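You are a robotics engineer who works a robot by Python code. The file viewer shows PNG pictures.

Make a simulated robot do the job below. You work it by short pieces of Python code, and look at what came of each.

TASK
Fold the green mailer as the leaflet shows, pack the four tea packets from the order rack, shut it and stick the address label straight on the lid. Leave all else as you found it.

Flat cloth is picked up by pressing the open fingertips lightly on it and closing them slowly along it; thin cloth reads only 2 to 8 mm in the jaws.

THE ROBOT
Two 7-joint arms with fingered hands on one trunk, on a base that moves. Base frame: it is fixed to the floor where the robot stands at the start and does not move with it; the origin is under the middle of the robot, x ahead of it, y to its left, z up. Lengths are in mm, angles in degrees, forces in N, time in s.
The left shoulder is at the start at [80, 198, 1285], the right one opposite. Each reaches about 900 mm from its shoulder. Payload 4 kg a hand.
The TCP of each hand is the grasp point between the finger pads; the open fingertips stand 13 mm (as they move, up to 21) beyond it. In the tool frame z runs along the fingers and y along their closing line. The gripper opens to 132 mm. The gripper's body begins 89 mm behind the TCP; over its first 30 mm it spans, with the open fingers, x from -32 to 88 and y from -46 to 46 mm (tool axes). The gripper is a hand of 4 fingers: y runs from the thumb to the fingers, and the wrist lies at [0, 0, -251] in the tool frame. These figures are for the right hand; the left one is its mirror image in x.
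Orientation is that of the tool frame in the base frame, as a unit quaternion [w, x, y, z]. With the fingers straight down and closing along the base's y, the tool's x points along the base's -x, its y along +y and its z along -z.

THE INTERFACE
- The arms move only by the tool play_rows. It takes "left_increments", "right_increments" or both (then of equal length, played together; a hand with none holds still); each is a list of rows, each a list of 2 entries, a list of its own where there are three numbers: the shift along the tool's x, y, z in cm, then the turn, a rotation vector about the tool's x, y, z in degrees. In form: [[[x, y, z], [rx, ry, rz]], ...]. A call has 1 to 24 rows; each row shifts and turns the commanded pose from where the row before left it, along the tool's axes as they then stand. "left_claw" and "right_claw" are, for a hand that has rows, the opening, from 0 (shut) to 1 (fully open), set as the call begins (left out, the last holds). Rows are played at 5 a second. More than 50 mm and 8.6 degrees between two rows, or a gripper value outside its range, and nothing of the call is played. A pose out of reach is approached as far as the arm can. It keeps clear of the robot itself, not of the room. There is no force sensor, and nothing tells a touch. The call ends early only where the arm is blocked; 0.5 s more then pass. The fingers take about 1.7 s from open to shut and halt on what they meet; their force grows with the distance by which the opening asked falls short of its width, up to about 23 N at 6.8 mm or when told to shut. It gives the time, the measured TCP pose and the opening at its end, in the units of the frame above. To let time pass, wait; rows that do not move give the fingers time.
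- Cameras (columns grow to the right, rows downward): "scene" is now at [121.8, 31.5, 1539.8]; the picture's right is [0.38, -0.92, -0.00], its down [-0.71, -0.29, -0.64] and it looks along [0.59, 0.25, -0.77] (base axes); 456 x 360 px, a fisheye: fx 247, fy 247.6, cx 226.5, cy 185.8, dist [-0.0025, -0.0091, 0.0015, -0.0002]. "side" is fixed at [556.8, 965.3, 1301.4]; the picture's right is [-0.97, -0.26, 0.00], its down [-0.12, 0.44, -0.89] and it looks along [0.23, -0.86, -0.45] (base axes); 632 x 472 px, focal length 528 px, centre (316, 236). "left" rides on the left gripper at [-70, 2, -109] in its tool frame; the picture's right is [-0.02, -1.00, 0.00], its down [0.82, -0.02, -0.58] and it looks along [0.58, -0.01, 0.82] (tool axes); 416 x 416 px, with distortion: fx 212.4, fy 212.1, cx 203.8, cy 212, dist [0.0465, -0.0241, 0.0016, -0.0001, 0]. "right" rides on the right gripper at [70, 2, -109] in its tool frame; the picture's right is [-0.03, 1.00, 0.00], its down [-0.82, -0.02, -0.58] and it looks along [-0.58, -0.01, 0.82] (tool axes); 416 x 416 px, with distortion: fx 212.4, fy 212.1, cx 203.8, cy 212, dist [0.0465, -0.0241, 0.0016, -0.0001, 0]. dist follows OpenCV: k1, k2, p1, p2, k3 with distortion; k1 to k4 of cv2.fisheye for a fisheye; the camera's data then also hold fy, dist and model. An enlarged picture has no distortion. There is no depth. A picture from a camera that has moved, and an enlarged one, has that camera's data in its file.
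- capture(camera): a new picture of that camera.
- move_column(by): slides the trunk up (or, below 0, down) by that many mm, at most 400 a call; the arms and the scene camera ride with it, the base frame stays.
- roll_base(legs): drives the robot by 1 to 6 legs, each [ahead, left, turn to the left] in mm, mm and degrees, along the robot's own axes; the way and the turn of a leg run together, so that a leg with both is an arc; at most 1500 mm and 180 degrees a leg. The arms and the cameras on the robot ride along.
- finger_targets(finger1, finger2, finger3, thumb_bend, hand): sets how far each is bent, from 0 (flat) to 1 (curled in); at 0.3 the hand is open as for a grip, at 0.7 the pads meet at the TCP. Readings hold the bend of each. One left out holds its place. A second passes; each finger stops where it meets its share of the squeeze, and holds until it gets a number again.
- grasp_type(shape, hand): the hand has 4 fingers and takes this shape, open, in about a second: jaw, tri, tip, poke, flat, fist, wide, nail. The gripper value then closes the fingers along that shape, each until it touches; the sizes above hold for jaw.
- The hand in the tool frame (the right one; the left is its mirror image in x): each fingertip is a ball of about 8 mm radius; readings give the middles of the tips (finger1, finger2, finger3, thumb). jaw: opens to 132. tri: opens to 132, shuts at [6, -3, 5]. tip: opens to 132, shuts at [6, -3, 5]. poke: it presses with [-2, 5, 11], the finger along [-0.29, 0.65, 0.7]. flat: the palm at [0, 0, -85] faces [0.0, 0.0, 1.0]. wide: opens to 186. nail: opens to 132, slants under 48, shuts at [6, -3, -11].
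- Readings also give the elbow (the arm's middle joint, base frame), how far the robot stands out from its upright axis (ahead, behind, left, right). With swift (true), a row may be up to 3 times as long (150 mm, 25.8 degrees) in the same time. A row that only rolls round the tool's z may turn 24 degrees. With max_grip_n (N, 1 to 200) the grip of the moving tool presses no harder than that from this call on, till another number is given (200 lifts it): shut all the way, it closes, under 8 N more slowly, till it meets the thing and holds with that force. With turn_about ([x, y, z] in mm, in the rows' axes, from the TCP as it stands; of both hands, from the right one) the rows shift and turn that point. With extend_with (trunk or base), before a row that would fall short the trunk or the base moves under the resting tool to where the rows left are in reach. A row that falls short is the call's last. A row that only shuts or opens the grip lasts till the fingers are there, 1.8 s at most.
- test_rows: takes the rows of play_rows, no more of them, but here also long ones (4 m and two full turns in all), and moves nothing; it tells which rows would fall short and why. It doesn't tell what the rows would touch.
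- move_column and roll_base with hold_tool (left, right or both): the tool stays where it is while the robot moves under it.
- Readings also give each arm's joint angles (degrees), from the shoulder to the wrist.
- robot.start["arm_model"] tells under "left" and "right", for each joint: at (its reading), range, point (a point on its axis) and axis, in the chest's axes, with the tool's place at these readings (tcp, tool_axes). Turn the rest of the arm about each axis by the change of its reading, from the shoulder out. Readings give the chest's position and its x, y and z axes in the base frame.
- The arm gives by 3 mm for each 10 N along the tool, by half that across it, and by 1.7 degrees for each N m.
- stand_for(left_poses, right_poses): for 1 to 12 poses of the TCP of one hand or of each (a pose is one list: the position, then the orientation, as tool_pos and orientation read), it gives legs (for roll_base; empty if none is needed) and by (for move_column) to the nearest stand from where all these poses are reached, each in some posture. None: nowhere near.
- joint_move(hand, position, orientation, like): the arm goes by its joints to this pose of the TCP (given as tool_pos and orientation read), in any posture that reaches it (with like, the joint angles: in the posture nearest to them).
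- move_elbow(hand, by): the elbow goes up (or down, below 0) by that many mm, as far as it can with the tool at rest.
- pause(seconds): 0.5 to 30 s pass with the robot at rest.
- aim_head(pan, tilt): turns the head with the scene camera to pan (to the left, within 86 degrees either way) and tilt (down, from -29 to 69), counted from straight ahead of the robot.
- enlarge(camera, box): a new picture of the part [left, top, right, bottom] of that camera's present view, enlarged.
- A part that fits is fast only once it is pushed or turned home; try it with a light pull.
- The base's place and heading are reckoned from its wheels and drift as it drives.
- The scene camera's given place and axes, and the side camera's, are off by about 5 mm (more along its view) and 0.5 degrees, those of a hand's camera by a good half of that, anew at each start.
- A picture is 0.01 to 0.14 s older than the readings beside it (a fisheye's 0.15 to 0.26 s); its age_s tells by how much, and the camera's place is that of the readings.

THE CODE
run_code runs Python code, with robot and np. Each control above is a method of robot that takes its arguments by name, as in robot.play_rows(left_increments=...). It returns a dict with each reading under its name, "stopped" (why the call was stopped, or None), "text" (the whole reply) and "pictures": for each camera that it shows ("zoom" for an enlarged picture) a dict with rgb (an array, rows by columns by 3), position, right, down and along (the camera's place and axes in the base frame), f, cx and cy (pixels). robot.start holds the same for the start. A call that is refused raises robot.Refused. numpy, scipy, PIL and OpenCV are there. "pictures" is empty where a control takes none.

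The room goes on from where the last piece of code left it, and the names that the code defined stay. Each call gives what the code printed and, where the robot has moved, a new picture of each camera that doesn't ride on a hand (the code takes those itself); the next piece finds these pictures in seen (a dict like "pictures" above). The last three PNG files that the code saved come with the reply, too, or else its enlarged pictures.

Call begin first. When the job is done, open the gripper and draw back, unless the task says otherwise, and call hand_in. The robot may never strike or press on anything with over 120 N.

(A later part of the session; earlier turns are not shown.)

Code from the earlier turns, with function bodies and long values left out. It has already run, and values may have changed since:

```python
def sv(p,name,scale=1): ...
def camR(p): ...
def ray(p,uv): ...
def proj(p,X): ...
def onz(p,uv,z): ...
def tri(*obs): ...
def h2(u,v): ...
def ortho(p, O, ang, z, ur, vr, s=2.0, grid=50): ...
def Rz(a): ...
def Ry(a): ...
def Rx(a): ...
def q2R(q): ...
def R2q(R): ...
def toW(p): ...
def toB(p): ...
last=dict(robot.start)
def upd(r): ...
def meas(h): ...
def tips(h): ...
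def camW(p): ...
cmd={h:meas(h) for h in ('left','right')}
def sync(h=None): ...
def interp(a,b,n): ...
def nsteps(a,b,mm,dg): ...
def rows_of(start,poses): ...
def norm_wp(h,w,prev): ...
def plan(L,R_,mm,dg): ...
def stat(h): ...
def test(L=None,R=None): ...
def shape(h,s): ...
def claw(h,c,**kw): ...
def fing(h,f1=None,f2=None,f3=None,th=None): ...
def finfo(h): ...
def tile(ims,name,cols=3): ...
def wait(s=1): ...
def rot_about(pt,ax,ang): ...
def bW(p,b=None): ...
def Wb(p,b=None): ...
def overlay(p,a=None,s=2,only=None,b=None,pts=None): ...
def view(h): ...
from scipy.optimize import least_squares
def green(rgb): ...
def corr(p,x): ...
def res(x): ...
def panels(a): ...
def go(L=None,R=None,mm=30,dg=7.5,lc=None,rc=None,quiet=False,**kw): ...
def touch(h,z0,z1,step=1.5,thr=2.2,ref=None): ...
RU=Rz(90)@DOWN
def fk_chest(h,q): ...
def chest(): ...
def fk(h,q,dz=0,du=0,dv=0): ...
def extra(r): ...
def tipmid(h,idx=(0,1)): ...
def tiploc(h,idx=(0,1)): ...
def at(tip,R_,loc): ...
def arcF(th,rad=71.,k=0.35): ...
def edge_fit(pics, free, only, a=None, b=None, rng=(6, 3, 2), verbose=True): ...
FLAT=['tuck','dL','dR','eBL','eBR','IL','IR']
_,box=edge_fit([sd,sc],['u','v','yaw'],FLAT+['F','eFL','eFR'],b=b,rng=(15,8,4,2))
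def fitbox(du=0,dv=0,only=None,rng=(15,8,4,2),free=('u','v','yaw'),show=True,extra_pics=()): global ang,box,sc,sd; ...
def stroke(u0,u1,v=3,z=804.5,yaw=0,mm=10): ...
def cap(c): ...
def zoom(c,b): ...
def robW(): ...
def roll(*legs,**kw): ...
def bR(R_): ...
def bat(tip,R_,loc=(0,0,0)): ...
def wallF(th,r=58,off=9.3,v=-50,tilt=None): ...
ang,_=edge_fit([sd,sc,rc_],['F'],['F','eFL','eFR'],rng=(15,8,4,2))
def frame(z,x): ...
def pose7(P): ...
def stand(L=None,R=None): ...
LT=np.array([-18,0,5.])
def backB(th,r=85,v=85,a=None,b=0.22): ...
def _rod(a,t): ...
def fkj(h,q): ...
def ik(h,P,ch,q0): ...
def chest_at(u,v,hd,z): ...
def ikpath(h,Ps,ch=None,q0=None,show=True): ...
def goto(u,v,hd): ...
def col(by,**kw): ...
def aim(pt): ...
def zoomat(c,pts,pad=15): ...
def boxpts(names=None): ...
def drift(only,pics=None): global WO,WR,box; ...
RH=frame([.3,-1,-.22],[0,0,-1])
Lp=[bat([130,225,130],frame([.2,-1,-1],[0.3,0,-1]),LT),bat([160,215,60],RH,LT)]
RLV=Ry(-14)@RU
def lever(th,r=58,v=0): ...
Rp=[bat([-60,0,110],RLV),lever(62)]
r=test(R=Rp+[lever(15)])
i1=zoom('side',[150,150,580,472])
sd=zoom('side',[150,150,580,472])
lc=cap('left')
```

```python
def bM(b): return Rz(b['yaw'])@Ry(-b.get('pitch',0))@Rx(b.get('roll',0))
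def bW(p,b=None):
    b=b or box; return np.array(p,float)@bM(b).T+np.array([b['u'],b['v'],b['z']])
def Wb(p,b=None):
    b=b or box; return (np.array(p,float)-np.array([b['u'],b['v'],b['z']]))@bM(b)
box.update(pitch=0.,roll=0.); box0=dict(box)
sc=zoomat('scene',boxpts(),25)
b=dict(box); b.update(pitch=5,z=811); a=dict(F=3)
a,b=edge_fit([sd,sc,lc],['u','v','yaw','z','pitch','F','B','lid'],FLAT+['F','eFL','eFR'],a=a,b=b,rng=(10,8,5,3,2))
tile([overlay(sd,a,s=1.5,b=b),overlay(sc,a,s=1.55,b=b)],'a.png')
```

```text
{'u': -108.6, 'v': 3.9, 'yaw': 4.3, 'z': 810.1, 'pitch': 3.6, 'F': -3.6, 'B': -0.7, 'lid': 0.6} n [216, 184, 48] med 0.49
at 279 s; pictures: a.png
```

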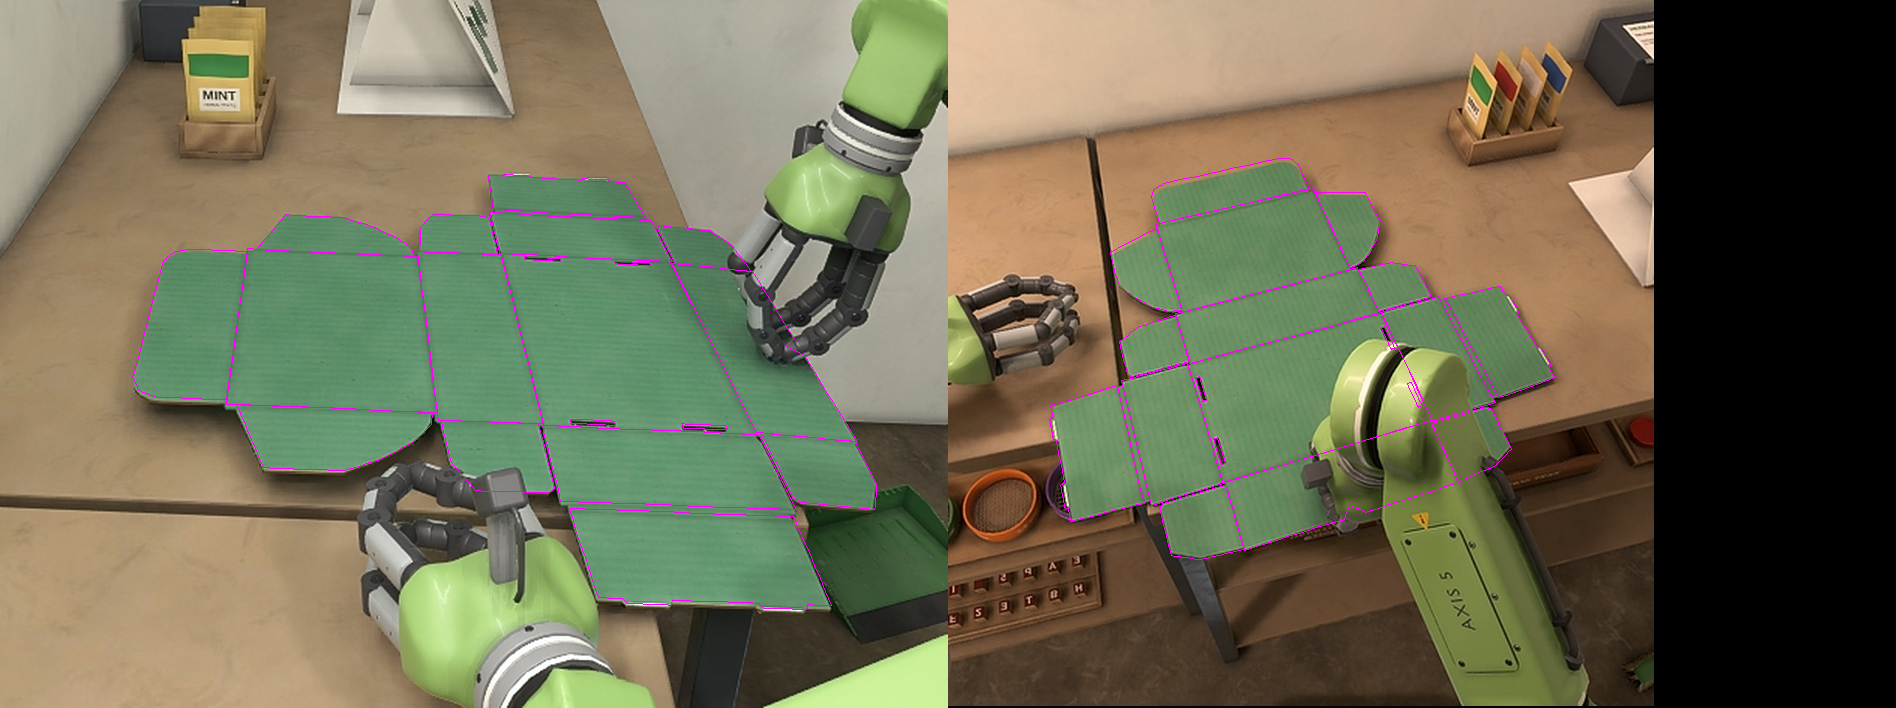

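```python
box=box0; 
def tiltfit(a,b,rng=(12,8,5,3,2)):
    global sd,sc
    sd=zoom('side',[150,150,580,472]); sc=zoomat('scene',boxpts(),30)
    a,b=edge_fit([sd,sc],['u','v','yaw','z','pitch','F','B'],FLAT+['F','eFL','eFR'],a=a,b=b,rng=rng)
    tile([overlay(sd,a,s=1.5,b=b),overlay(sc,a,s=1.55,b=b)],'a.png'); return a,b
go(R=[(cmd['right'][0]+[0,0,-6],None)],mm=2); finfo('right')
b.update(pitch=7,z=815); a,b=tiltfit(a,b,(25,15,8,5,3,2))
```

```text
right p [-229.8   -3.3  810. ] err [-0.3  1.4  4.4] rot [-0.2 -0.3 -0. ] open 0.0 t 279.9
right jaw 0.0 [0.72, 0.72, 0.71, 0.71] [[18.4, 4.2, 5.2], [-18.1, 4.3, 5.3], [-19.0, -5.5, 4.8], [19.2, -5.1, 3.8]]
{'u': -112.2, 'v': 2.4, 'yaw': 4.7, 'z': 825.6, 'pitch': 9.4, 'F': -14.8, 'B': -1.7} n [149, 243] med 0.61
at 280 s; pictures: scene, side, a.png
```

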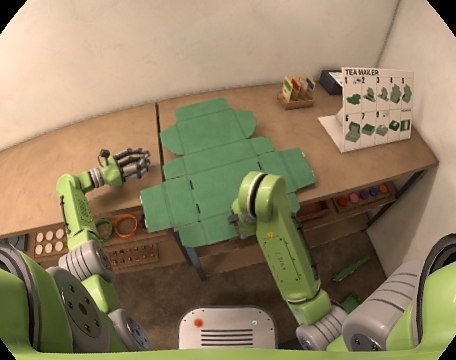

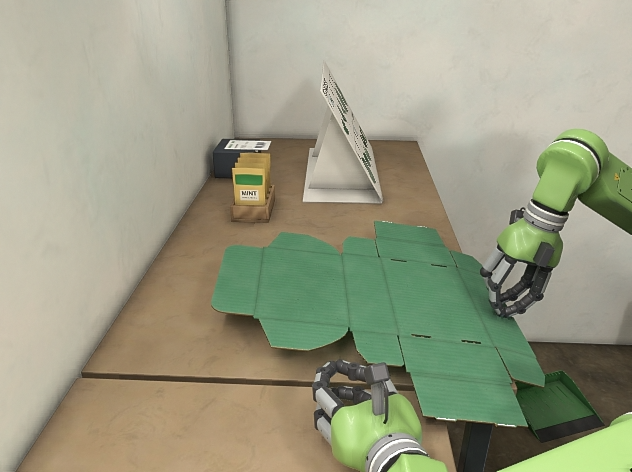

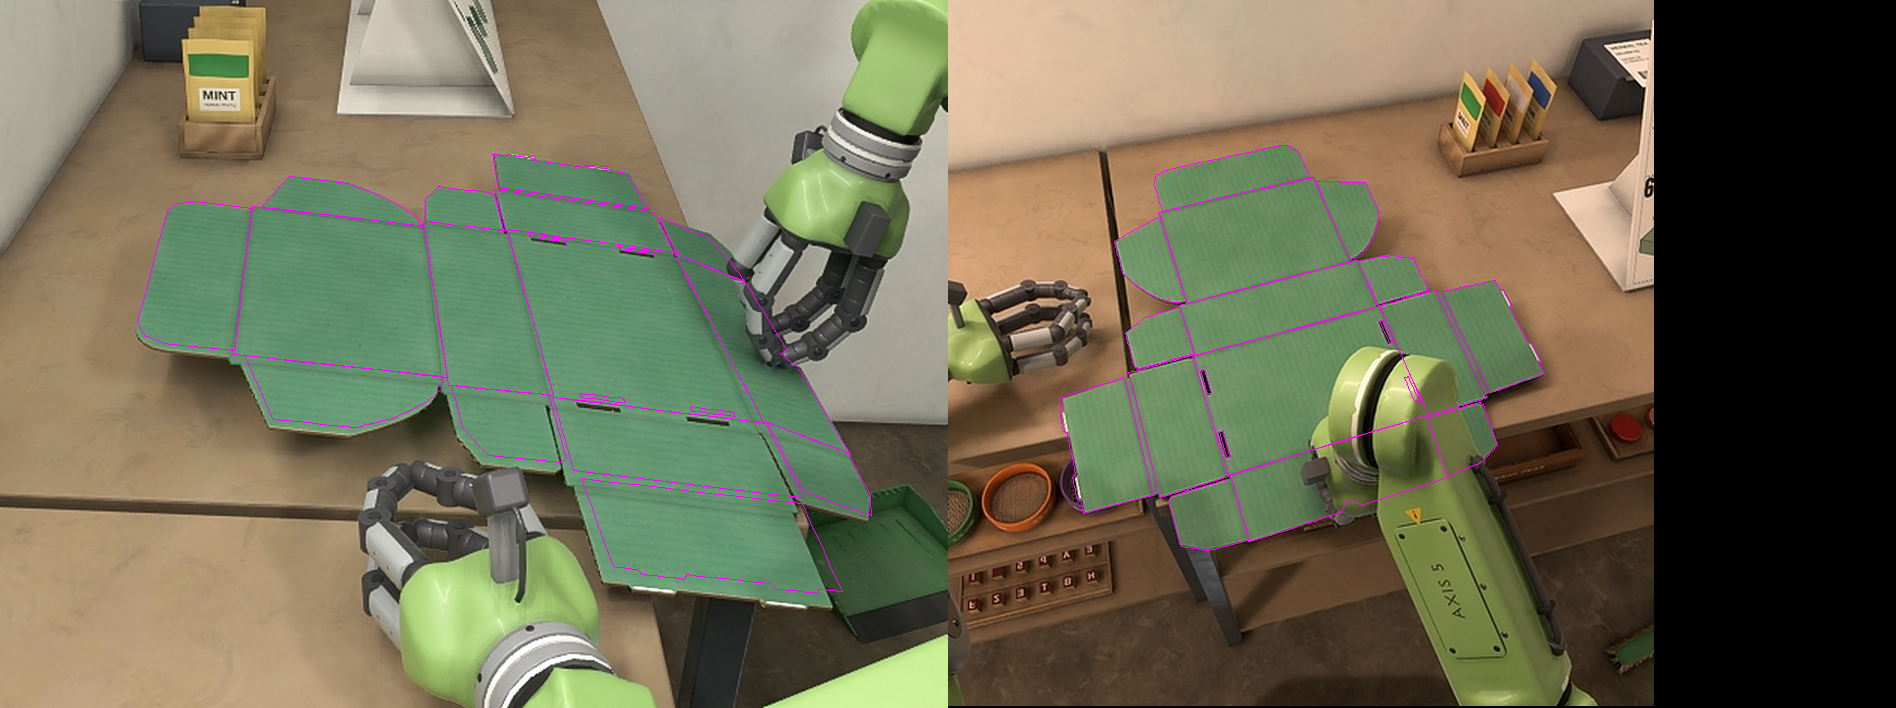

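```python
go(R=[(cmd['right'][0]+[0,0,-5],None)],mm=1.5); finfo('right')
b.update(pitch=17,z=830,u=-112); a=dict(F=-5); a,b=tiltfit(a,b,(30,20,12,8,5,3,2))
```

```text
right p [-228.7   -3.7  803.3] err [0.7 0.9 2.7] rot [-0.2 -0.3 -0. ] open 0.0 t 281.3
right jaw 0.0 [0.72, 0.72, 0.71, 0.71] [[18.4, 4.2, 5.2], [-18.1, 4.3, 5.3], [-19.0, -5.5, 4.8], [19.2, -5.1, 3.8]]
{'u': -113.2, 'v': 3.7, 'yaw': 4.2, 'z': 827.0, 'pitch': 16.9, 'F': -12.6, 'B': 1.2} n [119, 179] med 0.57
at 282 s; pictures: scene, side, a.png
```

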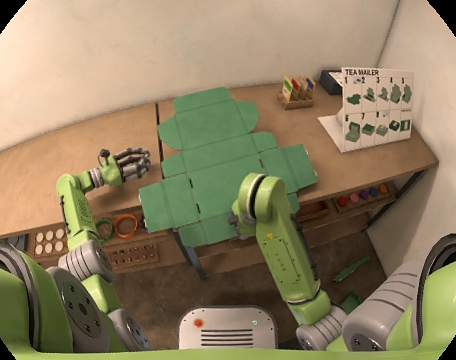

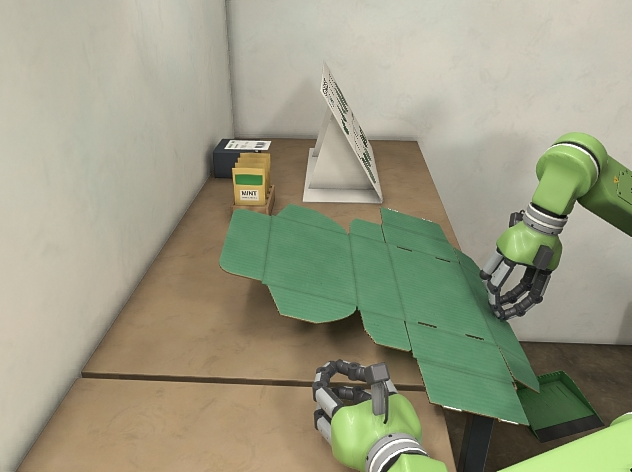

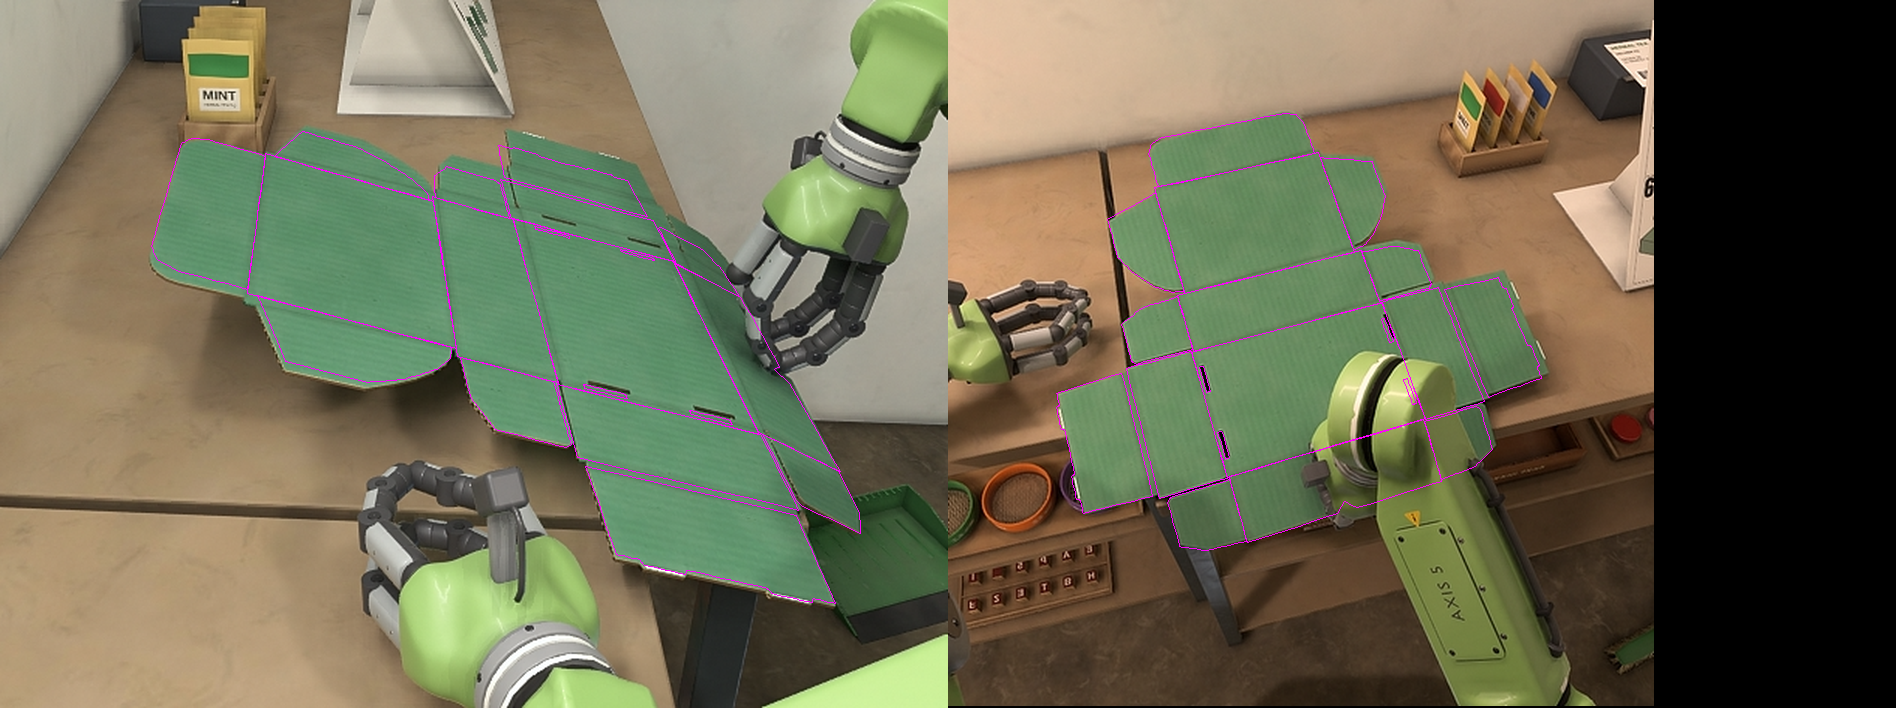

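```python
go(L=[bat([175,215,47],RH,LT)]); go(L=[bat([175,80,47],RH,LT)],mm=15)
i1=zoom('side',[150,150,580,472]); 
go(R=[(cmd['right'][0]+[0,0,15],None)],mm=2); go(R=[lever(t) for t in (20,35,50,62)],mm=6)
go(R=[bat([-90,0,110],RLV)])
tile([i1,zoom('side',[150,150,580,472]),cap('left')],'a.png')
```

```text
left p [ 51.8 240.9 832.8] err [ 0.2  1.6 -0.1] rot [-0.1 -0.2 -0. ] open 0.0 t 282.2
left p [ 61.2 104.7 835.2] err [-0.1 -0.1  2.3] rot [-0.2 -0.  -0.4] open 0.0 t 284.5
right p [-227.6   -4.4  815.9] err [1.8 0.3 0.3] rot [ 0.1  0.1 -0.3] open 0.0 t 286.6
right p [-189.6   -1.6  863.6] err [1.9 0.4 0.4] rot [ 0.1  0.1 -0.3] open 0.0 t 289.7
right p [-191.8   -1.5  913.5] err [2.4 0.6 1. ] rot [ 0.1 -0.  -0.3] open 0.0 t 290.5
at 290 s; pictures: scene, side, a.png
```

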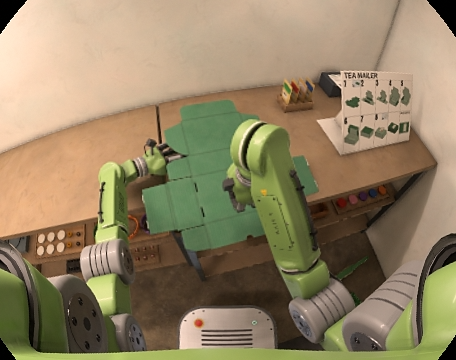

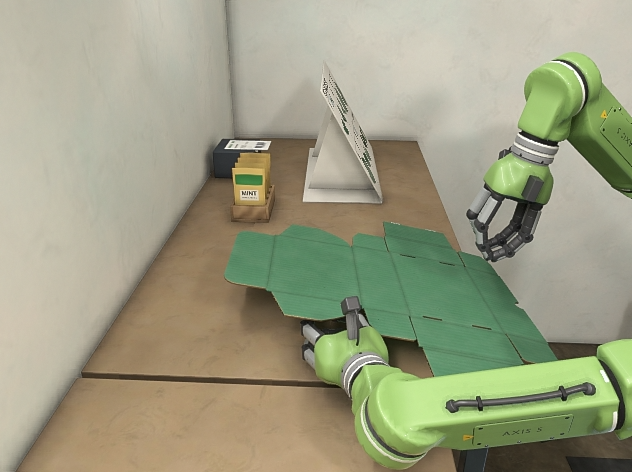

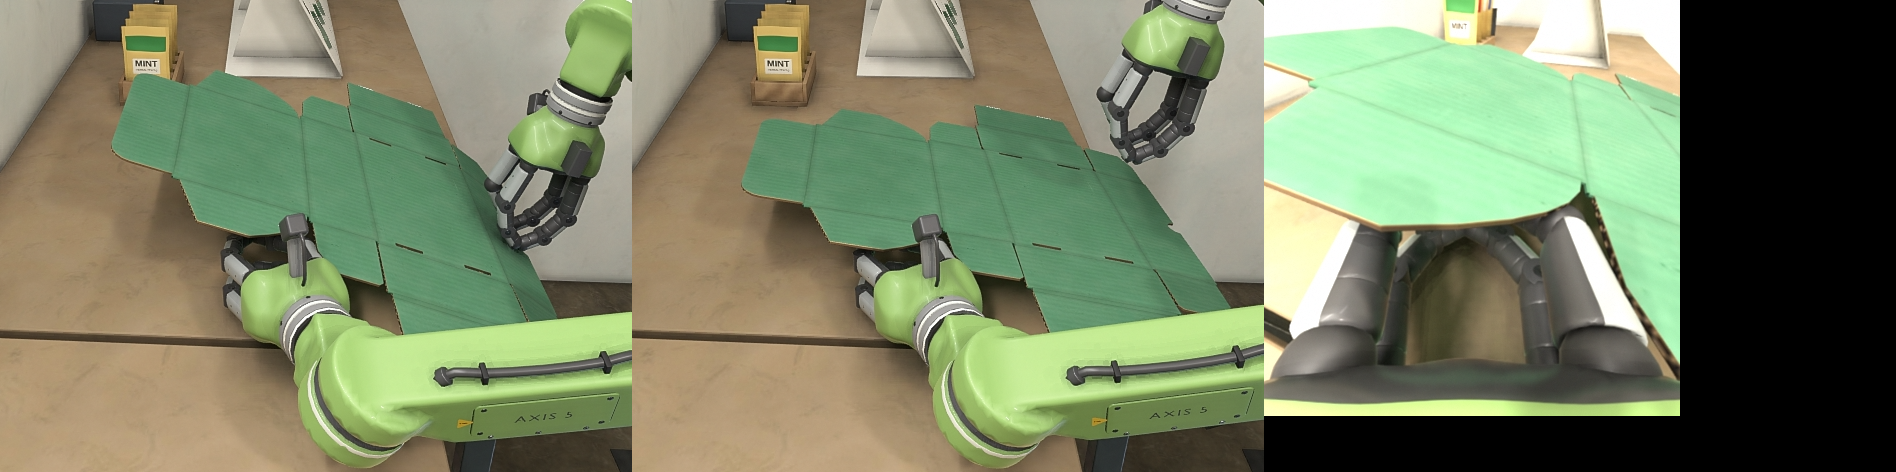

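```python
b.update(pitch=14,z=820,u=-112); a=dict(F=5)
sd=zoom('side',[150,150,580,472]); sc=zoomat('scene',boxpts(),30)
a,b=edge_fit([sd,sc],['u','v','yaw','z','pitch','roll','F'],FLAT+['F','eFL','eFR'],a=a,b=b,rng=(20,12,8,5,3,2))
box.update(u=-110.5,v=b['v'],yaw=b['yaw'])
RHo=Ry(-20)@RU
go(R=[bat([35,0,80],RHo,[0,0,5]),bat([35,0,45],RHo,[0,0,5])])
go(R=[bat([35,0,22],RHo,[0,0,5])],mm=4); finfo('left')
tile([zoom('side',[150,120,580,472]),zoomat('scene',boxpts(),30),cap('left')],'a.png')
```

```text
{'u': -127.1, 'v': -7.9, 'yaw': 2.8, 'z': 833.1, 'pitch': 10.5, 'roll': 4.3, 'F': -7.7} n [178, 193] med 0.39
right p [-76.2  -6.  854.1] err [1.1 0.3 1.9] rot [-0.1  0.1  0.1] open 0.0 t 292.0
right p [-74.6  -5.7 833.7] err [2.7 0.5 4.5] rot [ 0.3 -0.3  0.1] open 0.0 t 293.6
left jaw 0.0 [0.71, 0.71, 0.72, 0.7] [[-18.4, 6.1, 4.9], [17.5, 6.0, 4.9], [18.6, -2.1, 3.7], [-18.4, -2.8, 4.7]]
at 294 s; pictures: scene, side, a.png
```

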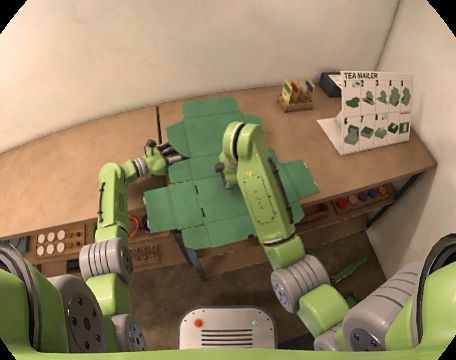

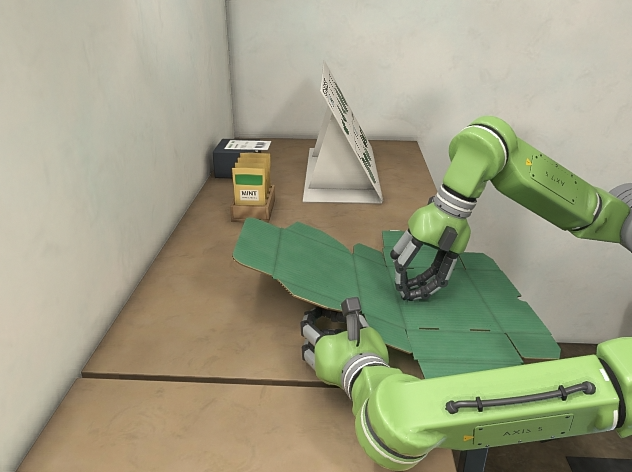

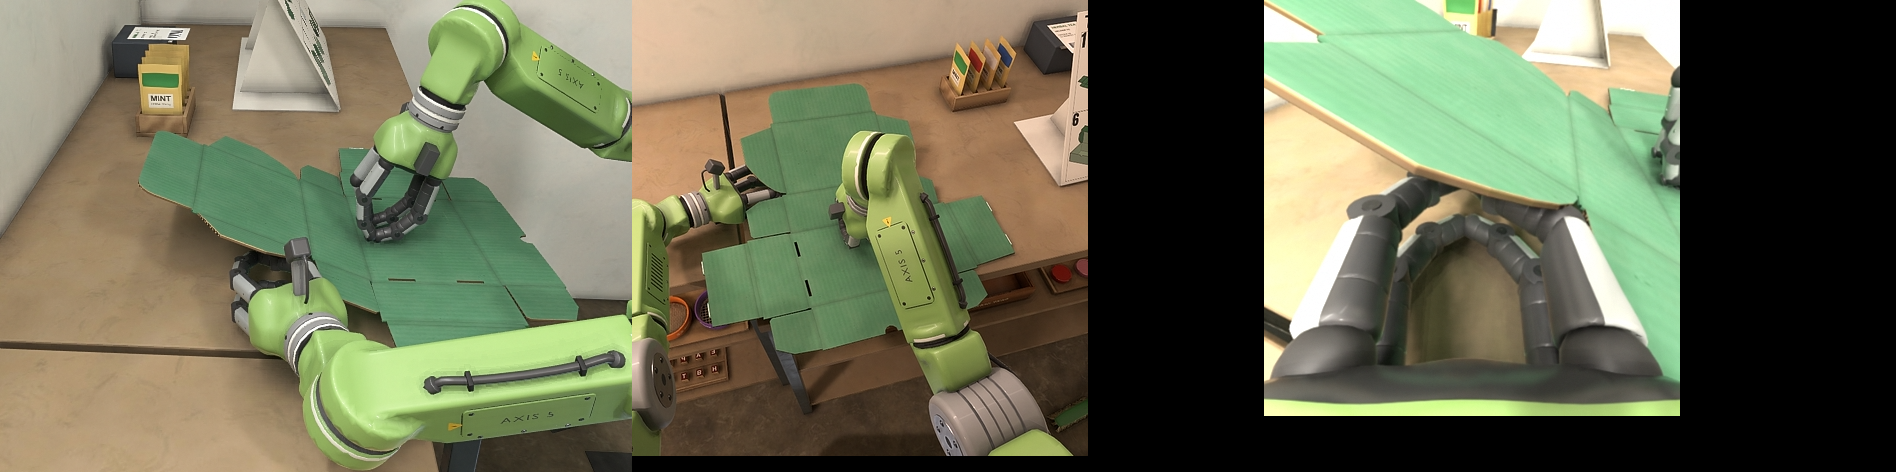

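```python
def fit2(free,a,b,only=None,rng=(15,10,6,4,2),hands=()):
    global sd,sc
    sd=zoom('side',[150,90,590,472]); sc=zoomat('scene',np.vstack([bW(P,b) for P in panels(a).values()]),15)
    a,b=edge_fit([sd,sc]+[cap(h) for h in hands],free,only or FLAT+['F','eFL','eFR'],a=a,b=b,rng=rng)
    tile([overlay(sd,a,s=1.5,b=b),overlay(sc,a,s=1.55,b=b)],'a.png'); return a,b
b.update(u=-125,z=815,pitch=4,roll=5); a=dict(F=0,B=20)
a,b=fit2(['u','v','yaw','z','pitch','roll','F','B','lid'],a,b,rng=(25,15,10,6,4,2))
print(Wb(tips('right'),b)); print(Wb(tips('left'),b))
```

```text
{'u': -125.0, 'v': -8.1, 'yaw': 2.7, 'z': 821.8, 'pitch': 3.0, 'roll': 4.1, 'F': -4.6, 'B': 3.3, 'lid': 19.1} n [94, 199] med 0.49
[[ 48.8 -17.8   4.8]
 [ 49.5  17.7   3.2]
 [ 59.   19.2   5.4]
 [ 57.  -17.5   8. ]]
[[201.5  99.   10.9]
 [197.6 103.4 -24.5]
 [189.4 102.2 -24.9]
 [193.   96.4  11.5]]
at 294 s; pictures: a.png
```

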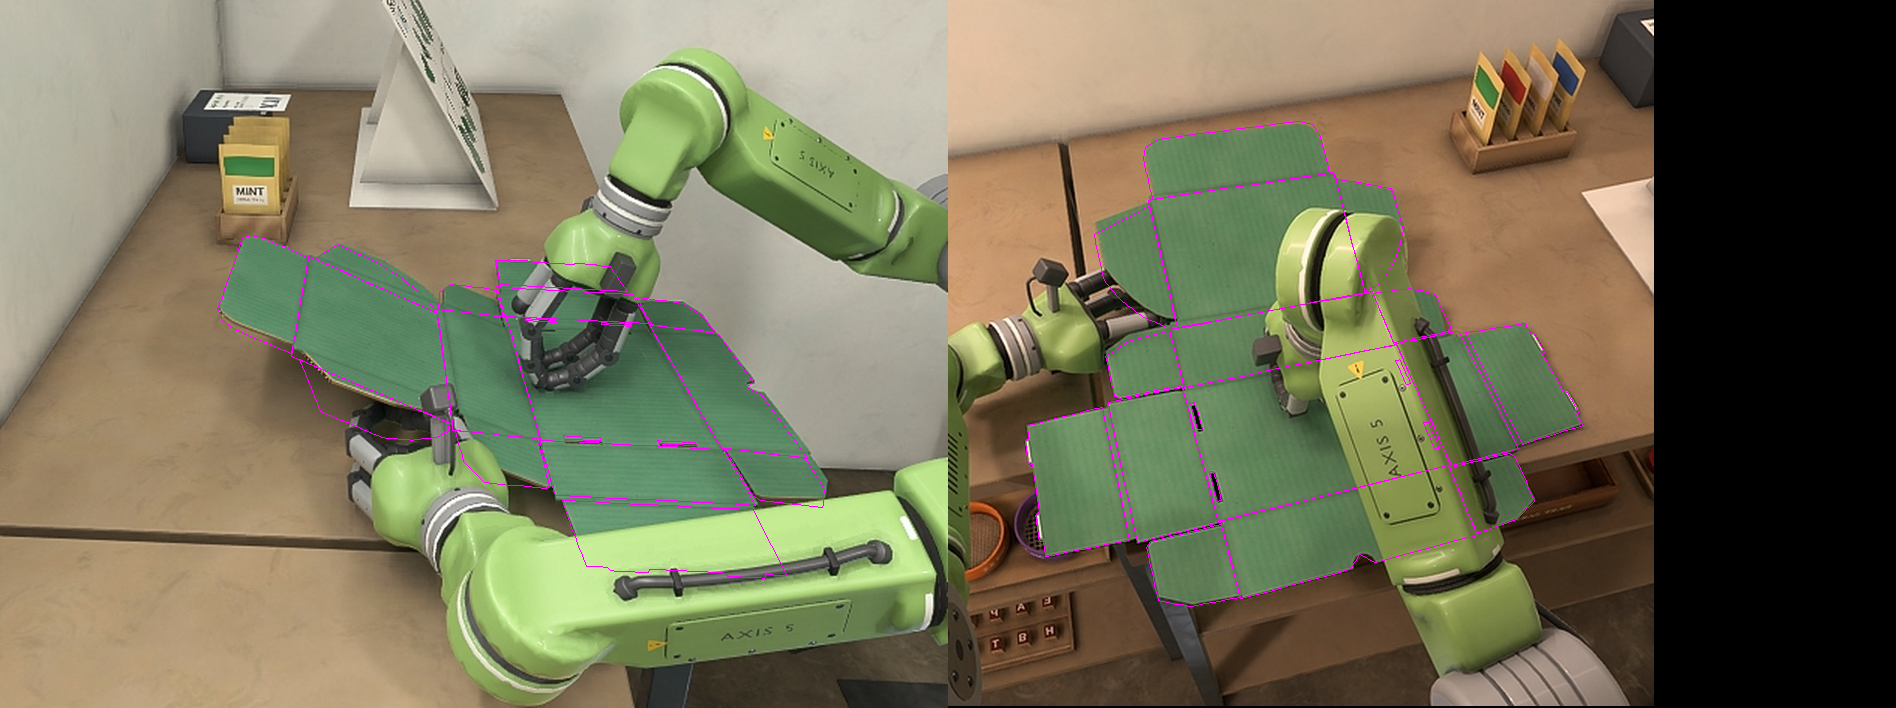

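```python
box.update(u=-124.5,v=-8.1,yaw=2.7)
go(R=[(cmd['right'][0]+[0,0,14],None)],mm=4)
def LH(th,a=0.2,b=0.2):
    t=np.radians(th); return frame([a,-1,-b],[np.sin(t),0,-np.cos(t)])
go(L=[bat([150,62,49],LH(20),LT)],mm=6)
go(R=[(cmd['right'][0]+[0,0,22],None),bat([45,35,62],RHo,[0,0,5])],mm=10)
b.update(pitch=12,z=830); a=dict(F=-4,B=0,lid=10)
a,b=fit2(['u','v','yaw','z','pitch','roll','F','B','lid'],a,b,only=['tuck','dR','eBR','IL','IR','F','eFL','eFR'],rng=(25,15,10,6,4,2))
print(Wb(tips('right'),b)); print(Wb(tips('left'),b))
```

```text
right p [-75.6  -5.9 843.1] err [ 1.6  0.4 -0.1] rot [-0.   0.1  0.1] open 0.0 t 294.9
left p [ 27.5  69.9 837.2] err [ 1.  -0.4  1.3] rot [-0.2 -0.2 -0.2] open 0.0 t 297.2
right p [-82.9  30.4 869.3] err [-0.   1.5  0.1] rot [-0.1  0.2  0.2] open 0.0 t 299.0
{'u': -135.9, 'v': -0.3, 'yaw': -1.5, 'z': 859.6, 'pitch': 8.3, 'roll': 5.4, 'F': 21.3, 'B': -1.9, 'lid': 7.4} n [58, 33] med 0.6
[[51.5 13.5 -4.8]
 [48.8 49.7 -7.7]
 [58.3 49.7 -5.9]
 [60.  14.3 -2.4]]
[[161.1  62.7 -34.3]
 [166.3  68.9 -69.2]
 [156.8  67.5 -71.5]
 [152.2  60.4 -36.3]]
at 299 s; pictures: scene, side, a.png
```

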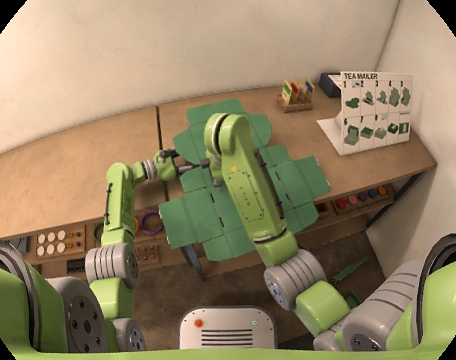

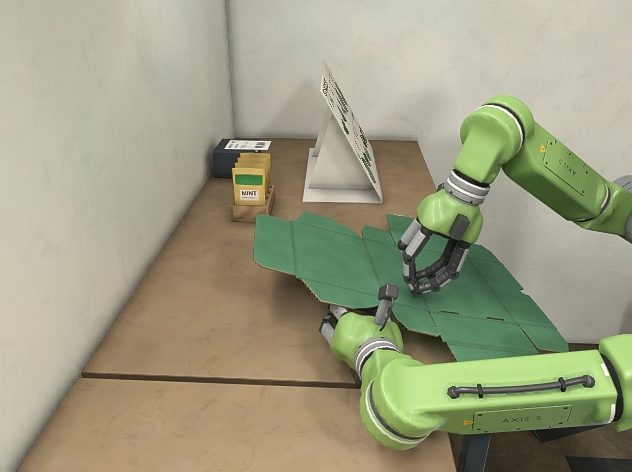

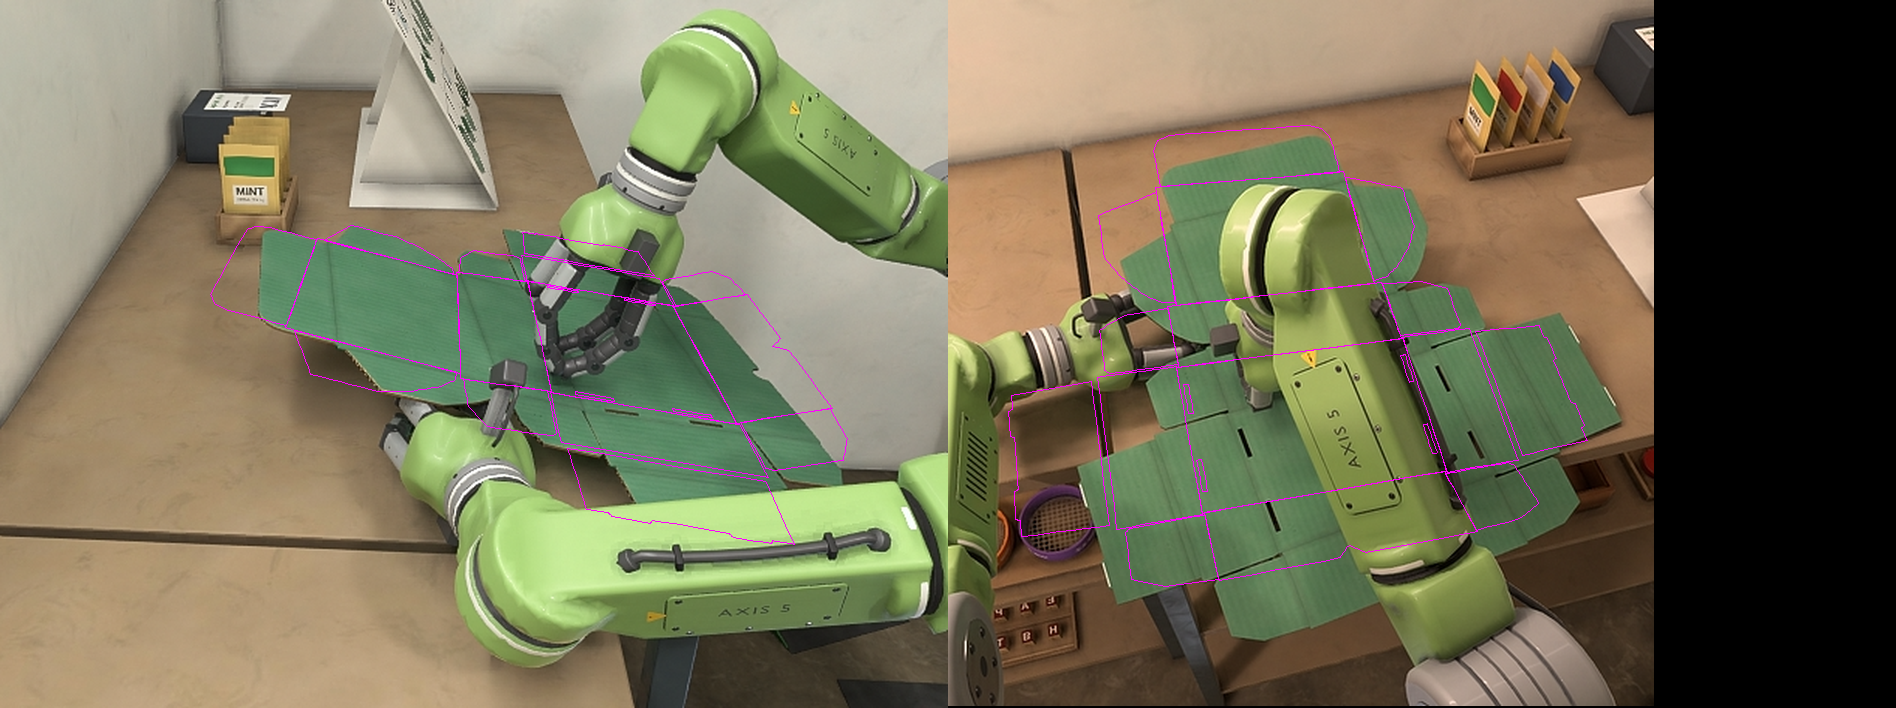

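```python
def ptfit(obs,free,a,b):
    # obs: (picture, panel, vertex index or None for the middle, pixel)
    a=dict(a);b=dict(b); x0=np.array([b[k] if k in b else a.get(k,0.) for k in free],float)
    def un(x):
        aa=dict(a);bb=dict(b)
        for k,v in zip(free,x): (bb if k in bb else aa)[k]=v
        return aa,bb
    def res(x):
        aa,bb=un(x); P=panels(aa)
        return np.concatenate([proj(p,bW(P[n].mean(0) if i is None else P[n][i],bb))[0]-np.array(uv) for p,n,i,uv in obs]+[(x-x0)*0.01])
    s=least_squares(res,x0); print({k:round(float(v),1) for k,v in zip(free,s.x)},'res',np.abs(s.fun).max().round(1)); return un(s.x)
def px(x,y,s,ox=0,oy=0): return ((x-ox+0.5)/s-0.5,(y-oy+0.5)/s-0.5)
b.update(u=-160,v=-45,z=825,yaw=8)
a,b=ptfit([(sc,'slot138',None,px(1244,443,1.55,948)),(sc,'slot1-38',None,px(1274,517,1.55,948)),(sc,'slot-138',None,px(1442,378,1.55,948)),(sc,'slot-1-38',None,px(1475,444,1.55,948)),(sd,'slot138',None,px(622,412,1.5)),(sd,'slot1-38',None,px(706,423,1.5))],['u','v','z','yaw','pitch','roll'],a,b)
a=dict(F=-4,B=0,lid=10)
a,b=fit2(['u','v','yaw','z','pitch','roll','F','B','lid','dL','eBL'],a,b,rng=(10,6,4,2))
print(Wb(tips('right'),b)); print(Wb(tips('left'),b))
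```

```text
{'u': -151.4, 'v': -49.4, 'z': 819.4, 'yaw': 8.0, 'pitch': 11.8, 'roll': 2.3} res 0.4
{'u': -153.0, 'v': -49.4, 'yaw': 7.4, 'z': 823.9, 'pitch': 11.8, 'roll': 1.6, 'F': -2.2, 'B': 1.8, 'lid': 4.8, 'dL': 6.2, 'eBL': 4.2} n [138, 267] med 0.35
[[82.8 52.8 21.7]
 [85.7 89.1 20.3]
 [95.1 87.6 21.6]
 [91.4 52.3 23.7]]
[[197.1  85.8 -12. ]
 [201.6  92.6 -47. ]
 [191.8  92.8 -48.8]
 [187.9  84.9 -13.6]]
at 299 s; pictures: a.png
```

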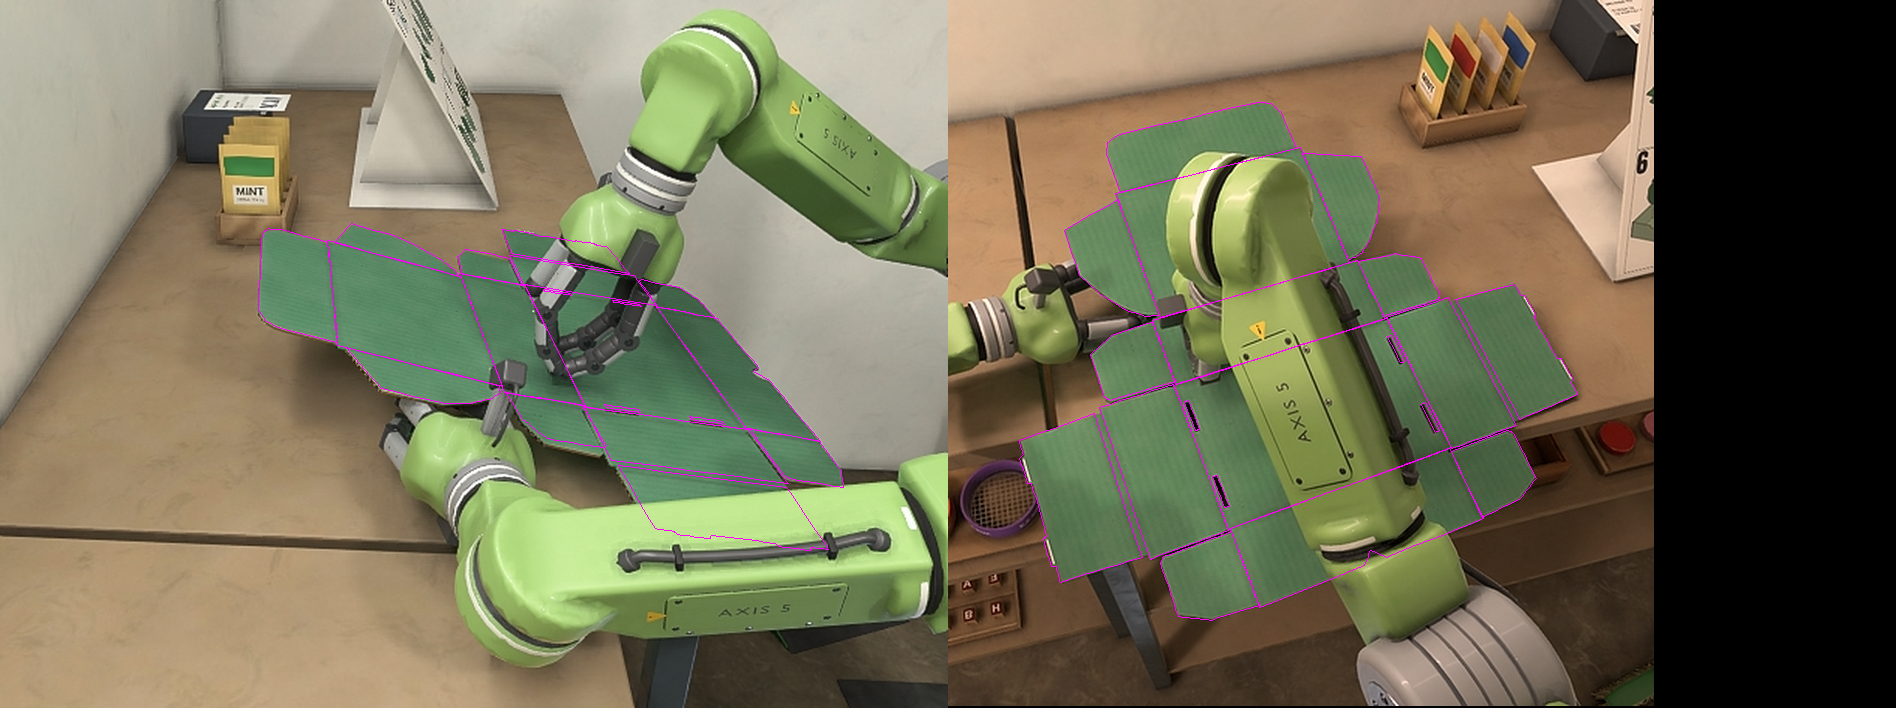

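```python
bt=dict(b)
def tat(tip,R_,loc,b): return at(bW(tip,b),Rz(b['yaw'])@R_,loc)
RL2=Ry(-12)@RU
P=[tat([60,60,60],RHo,[0,0,5],bt),tat([-100,20,50],RL2,[0,0,5],bt),tat([-100,20,14],RL2,[0,0,5],bt)]
r=test(R=P+[(P[-1][0]+[0,0,-20],None)])
if 'every row' in r['text']:
    go(R=P); go(R=[(cmd['right'][0]+[1,0,-12],None)],mm=2)
    b.update(pitch=18,z=825)
    a,b=fit2(['u','v','yaw','z','pitch','roll','F','B','lid'],a,b,rng=(25,15,10,6,4,2)); print(Wb(tips('left'),b))
```

```text
every row is in reach
right fingertips at the last pose, as now bent (base frame): [[433.0, 118.0, 797.0], [421.0, 152.0, 797.0], [430.0, 155.0, 799.0], [442.0, 121.0, 800.0]]
right p [-254.3  -41.7  824. ] err [2.3 1.3 1.5] rot [-0.1 -0.2  0.1] open 0.0 t 301.5
right p [-253.6  -44.   810.8] err [ 2.  -1.   0.3] rot [-0.  -0.1  0.1] open 0.0 t 303.2
{'u': -153.3, 'v': -49.6, 'yaw': 7.3, 'z': 822.8, 'pitch': 12.8, 'roll': 0.5, 'F': -3.7, 'B': 2.6, 'lid': 4.1} n [154, 253] med 0.34
[[196.4  87.2 -11.3]
 [200.3  94.8 -46.2]
 [190.5  95.  -47.8]
 [187.2  86.4 -12.8]]
at 303 s; pictures: scene, side, a.png
```

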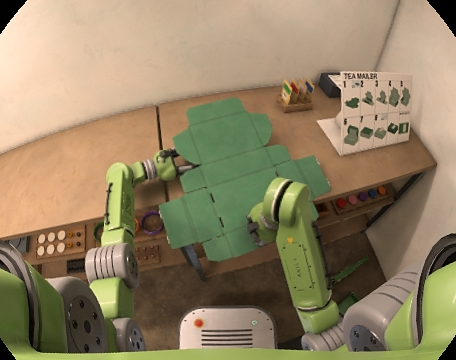

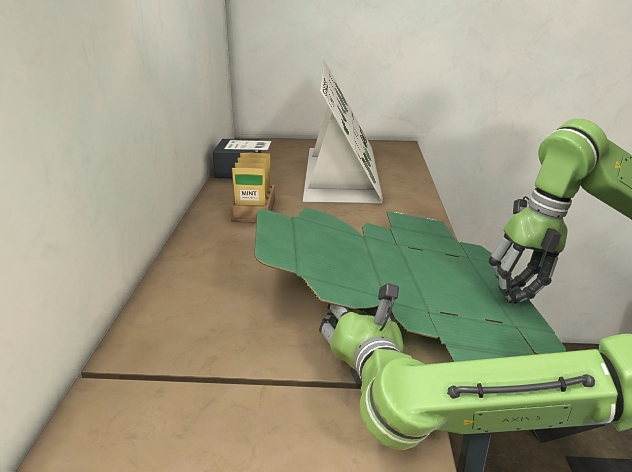

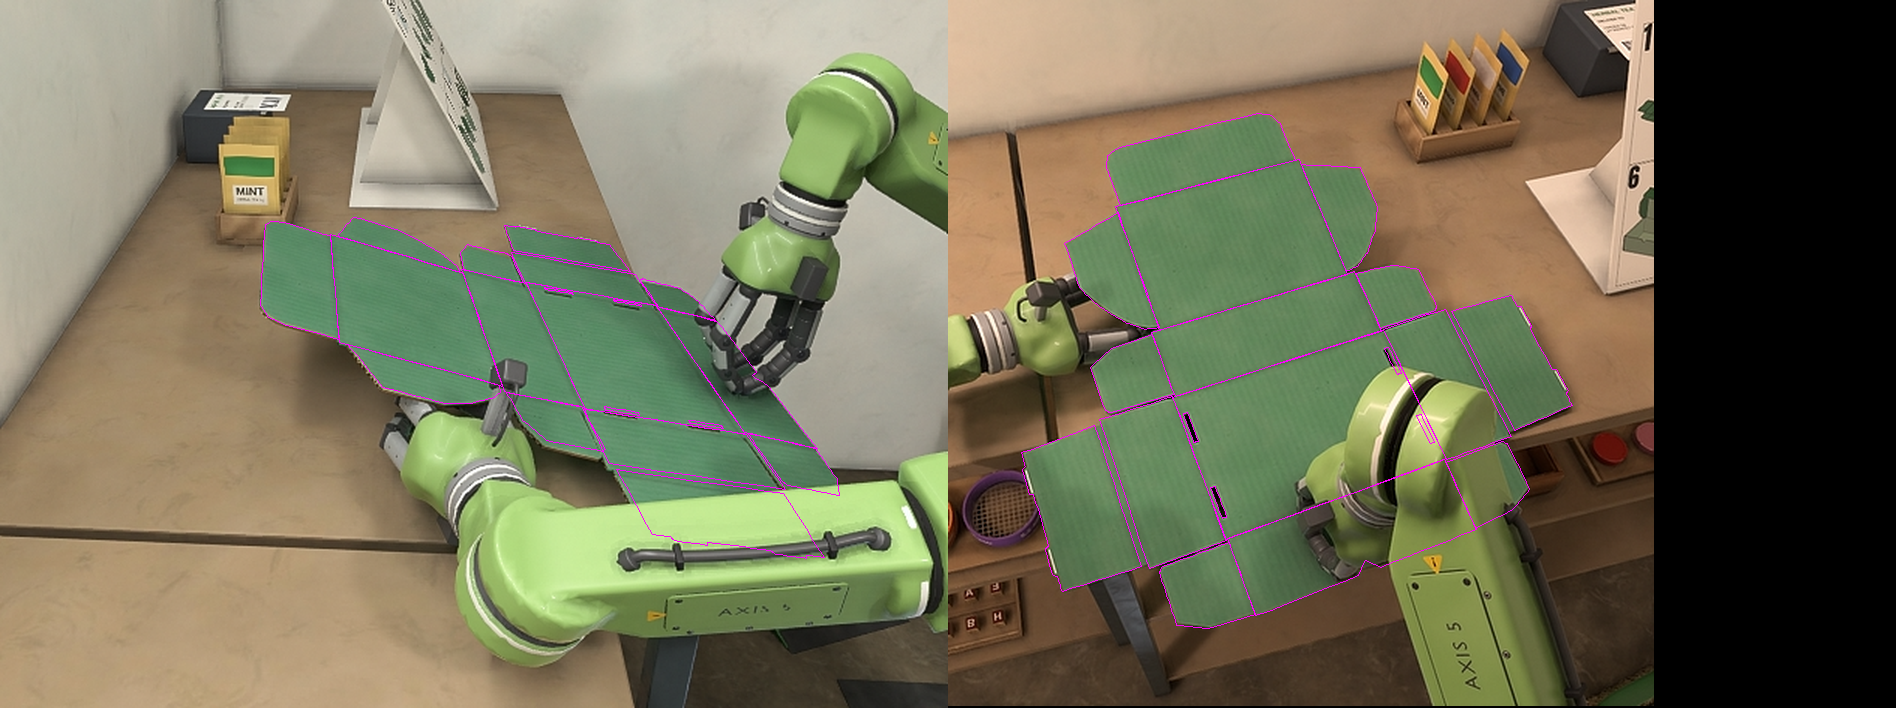

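```python
go(R=[(cmd['right'][0]+[2,0,-18],None)],mm=2)
b.update(pitch=19,z=820,roll=-2)
a,b=fit2(['u','v','yaw','z','pitch','roll','F','B','lid'],a,b,rng=(25,15,10,6,4,2)); print(Wb(tips('left'),b))
```

```text
right p [-253.2  -43.2  793.4] err [ 0.4 -0.1  0.9] rot [-0.1 -0.   0.1] open 0.0 t 305.7
{'u': -155.4, 'v': -49.3, 'yaw': 7.5, 'z': 824.9, 'pitch': 25.0, 'roll': -3.6, 'F': -6.4, 'B': -0.4, 'lid': 1.5} n [144, 252] med 0.4
[[191.1  89.3 -49.1]
 [187.5  99.2 -83.4]
 [177.6  99.5 -82.9]
 [181.7  88.5 -48.6]]
at 306 s; pictures: scene, side, a.png
```

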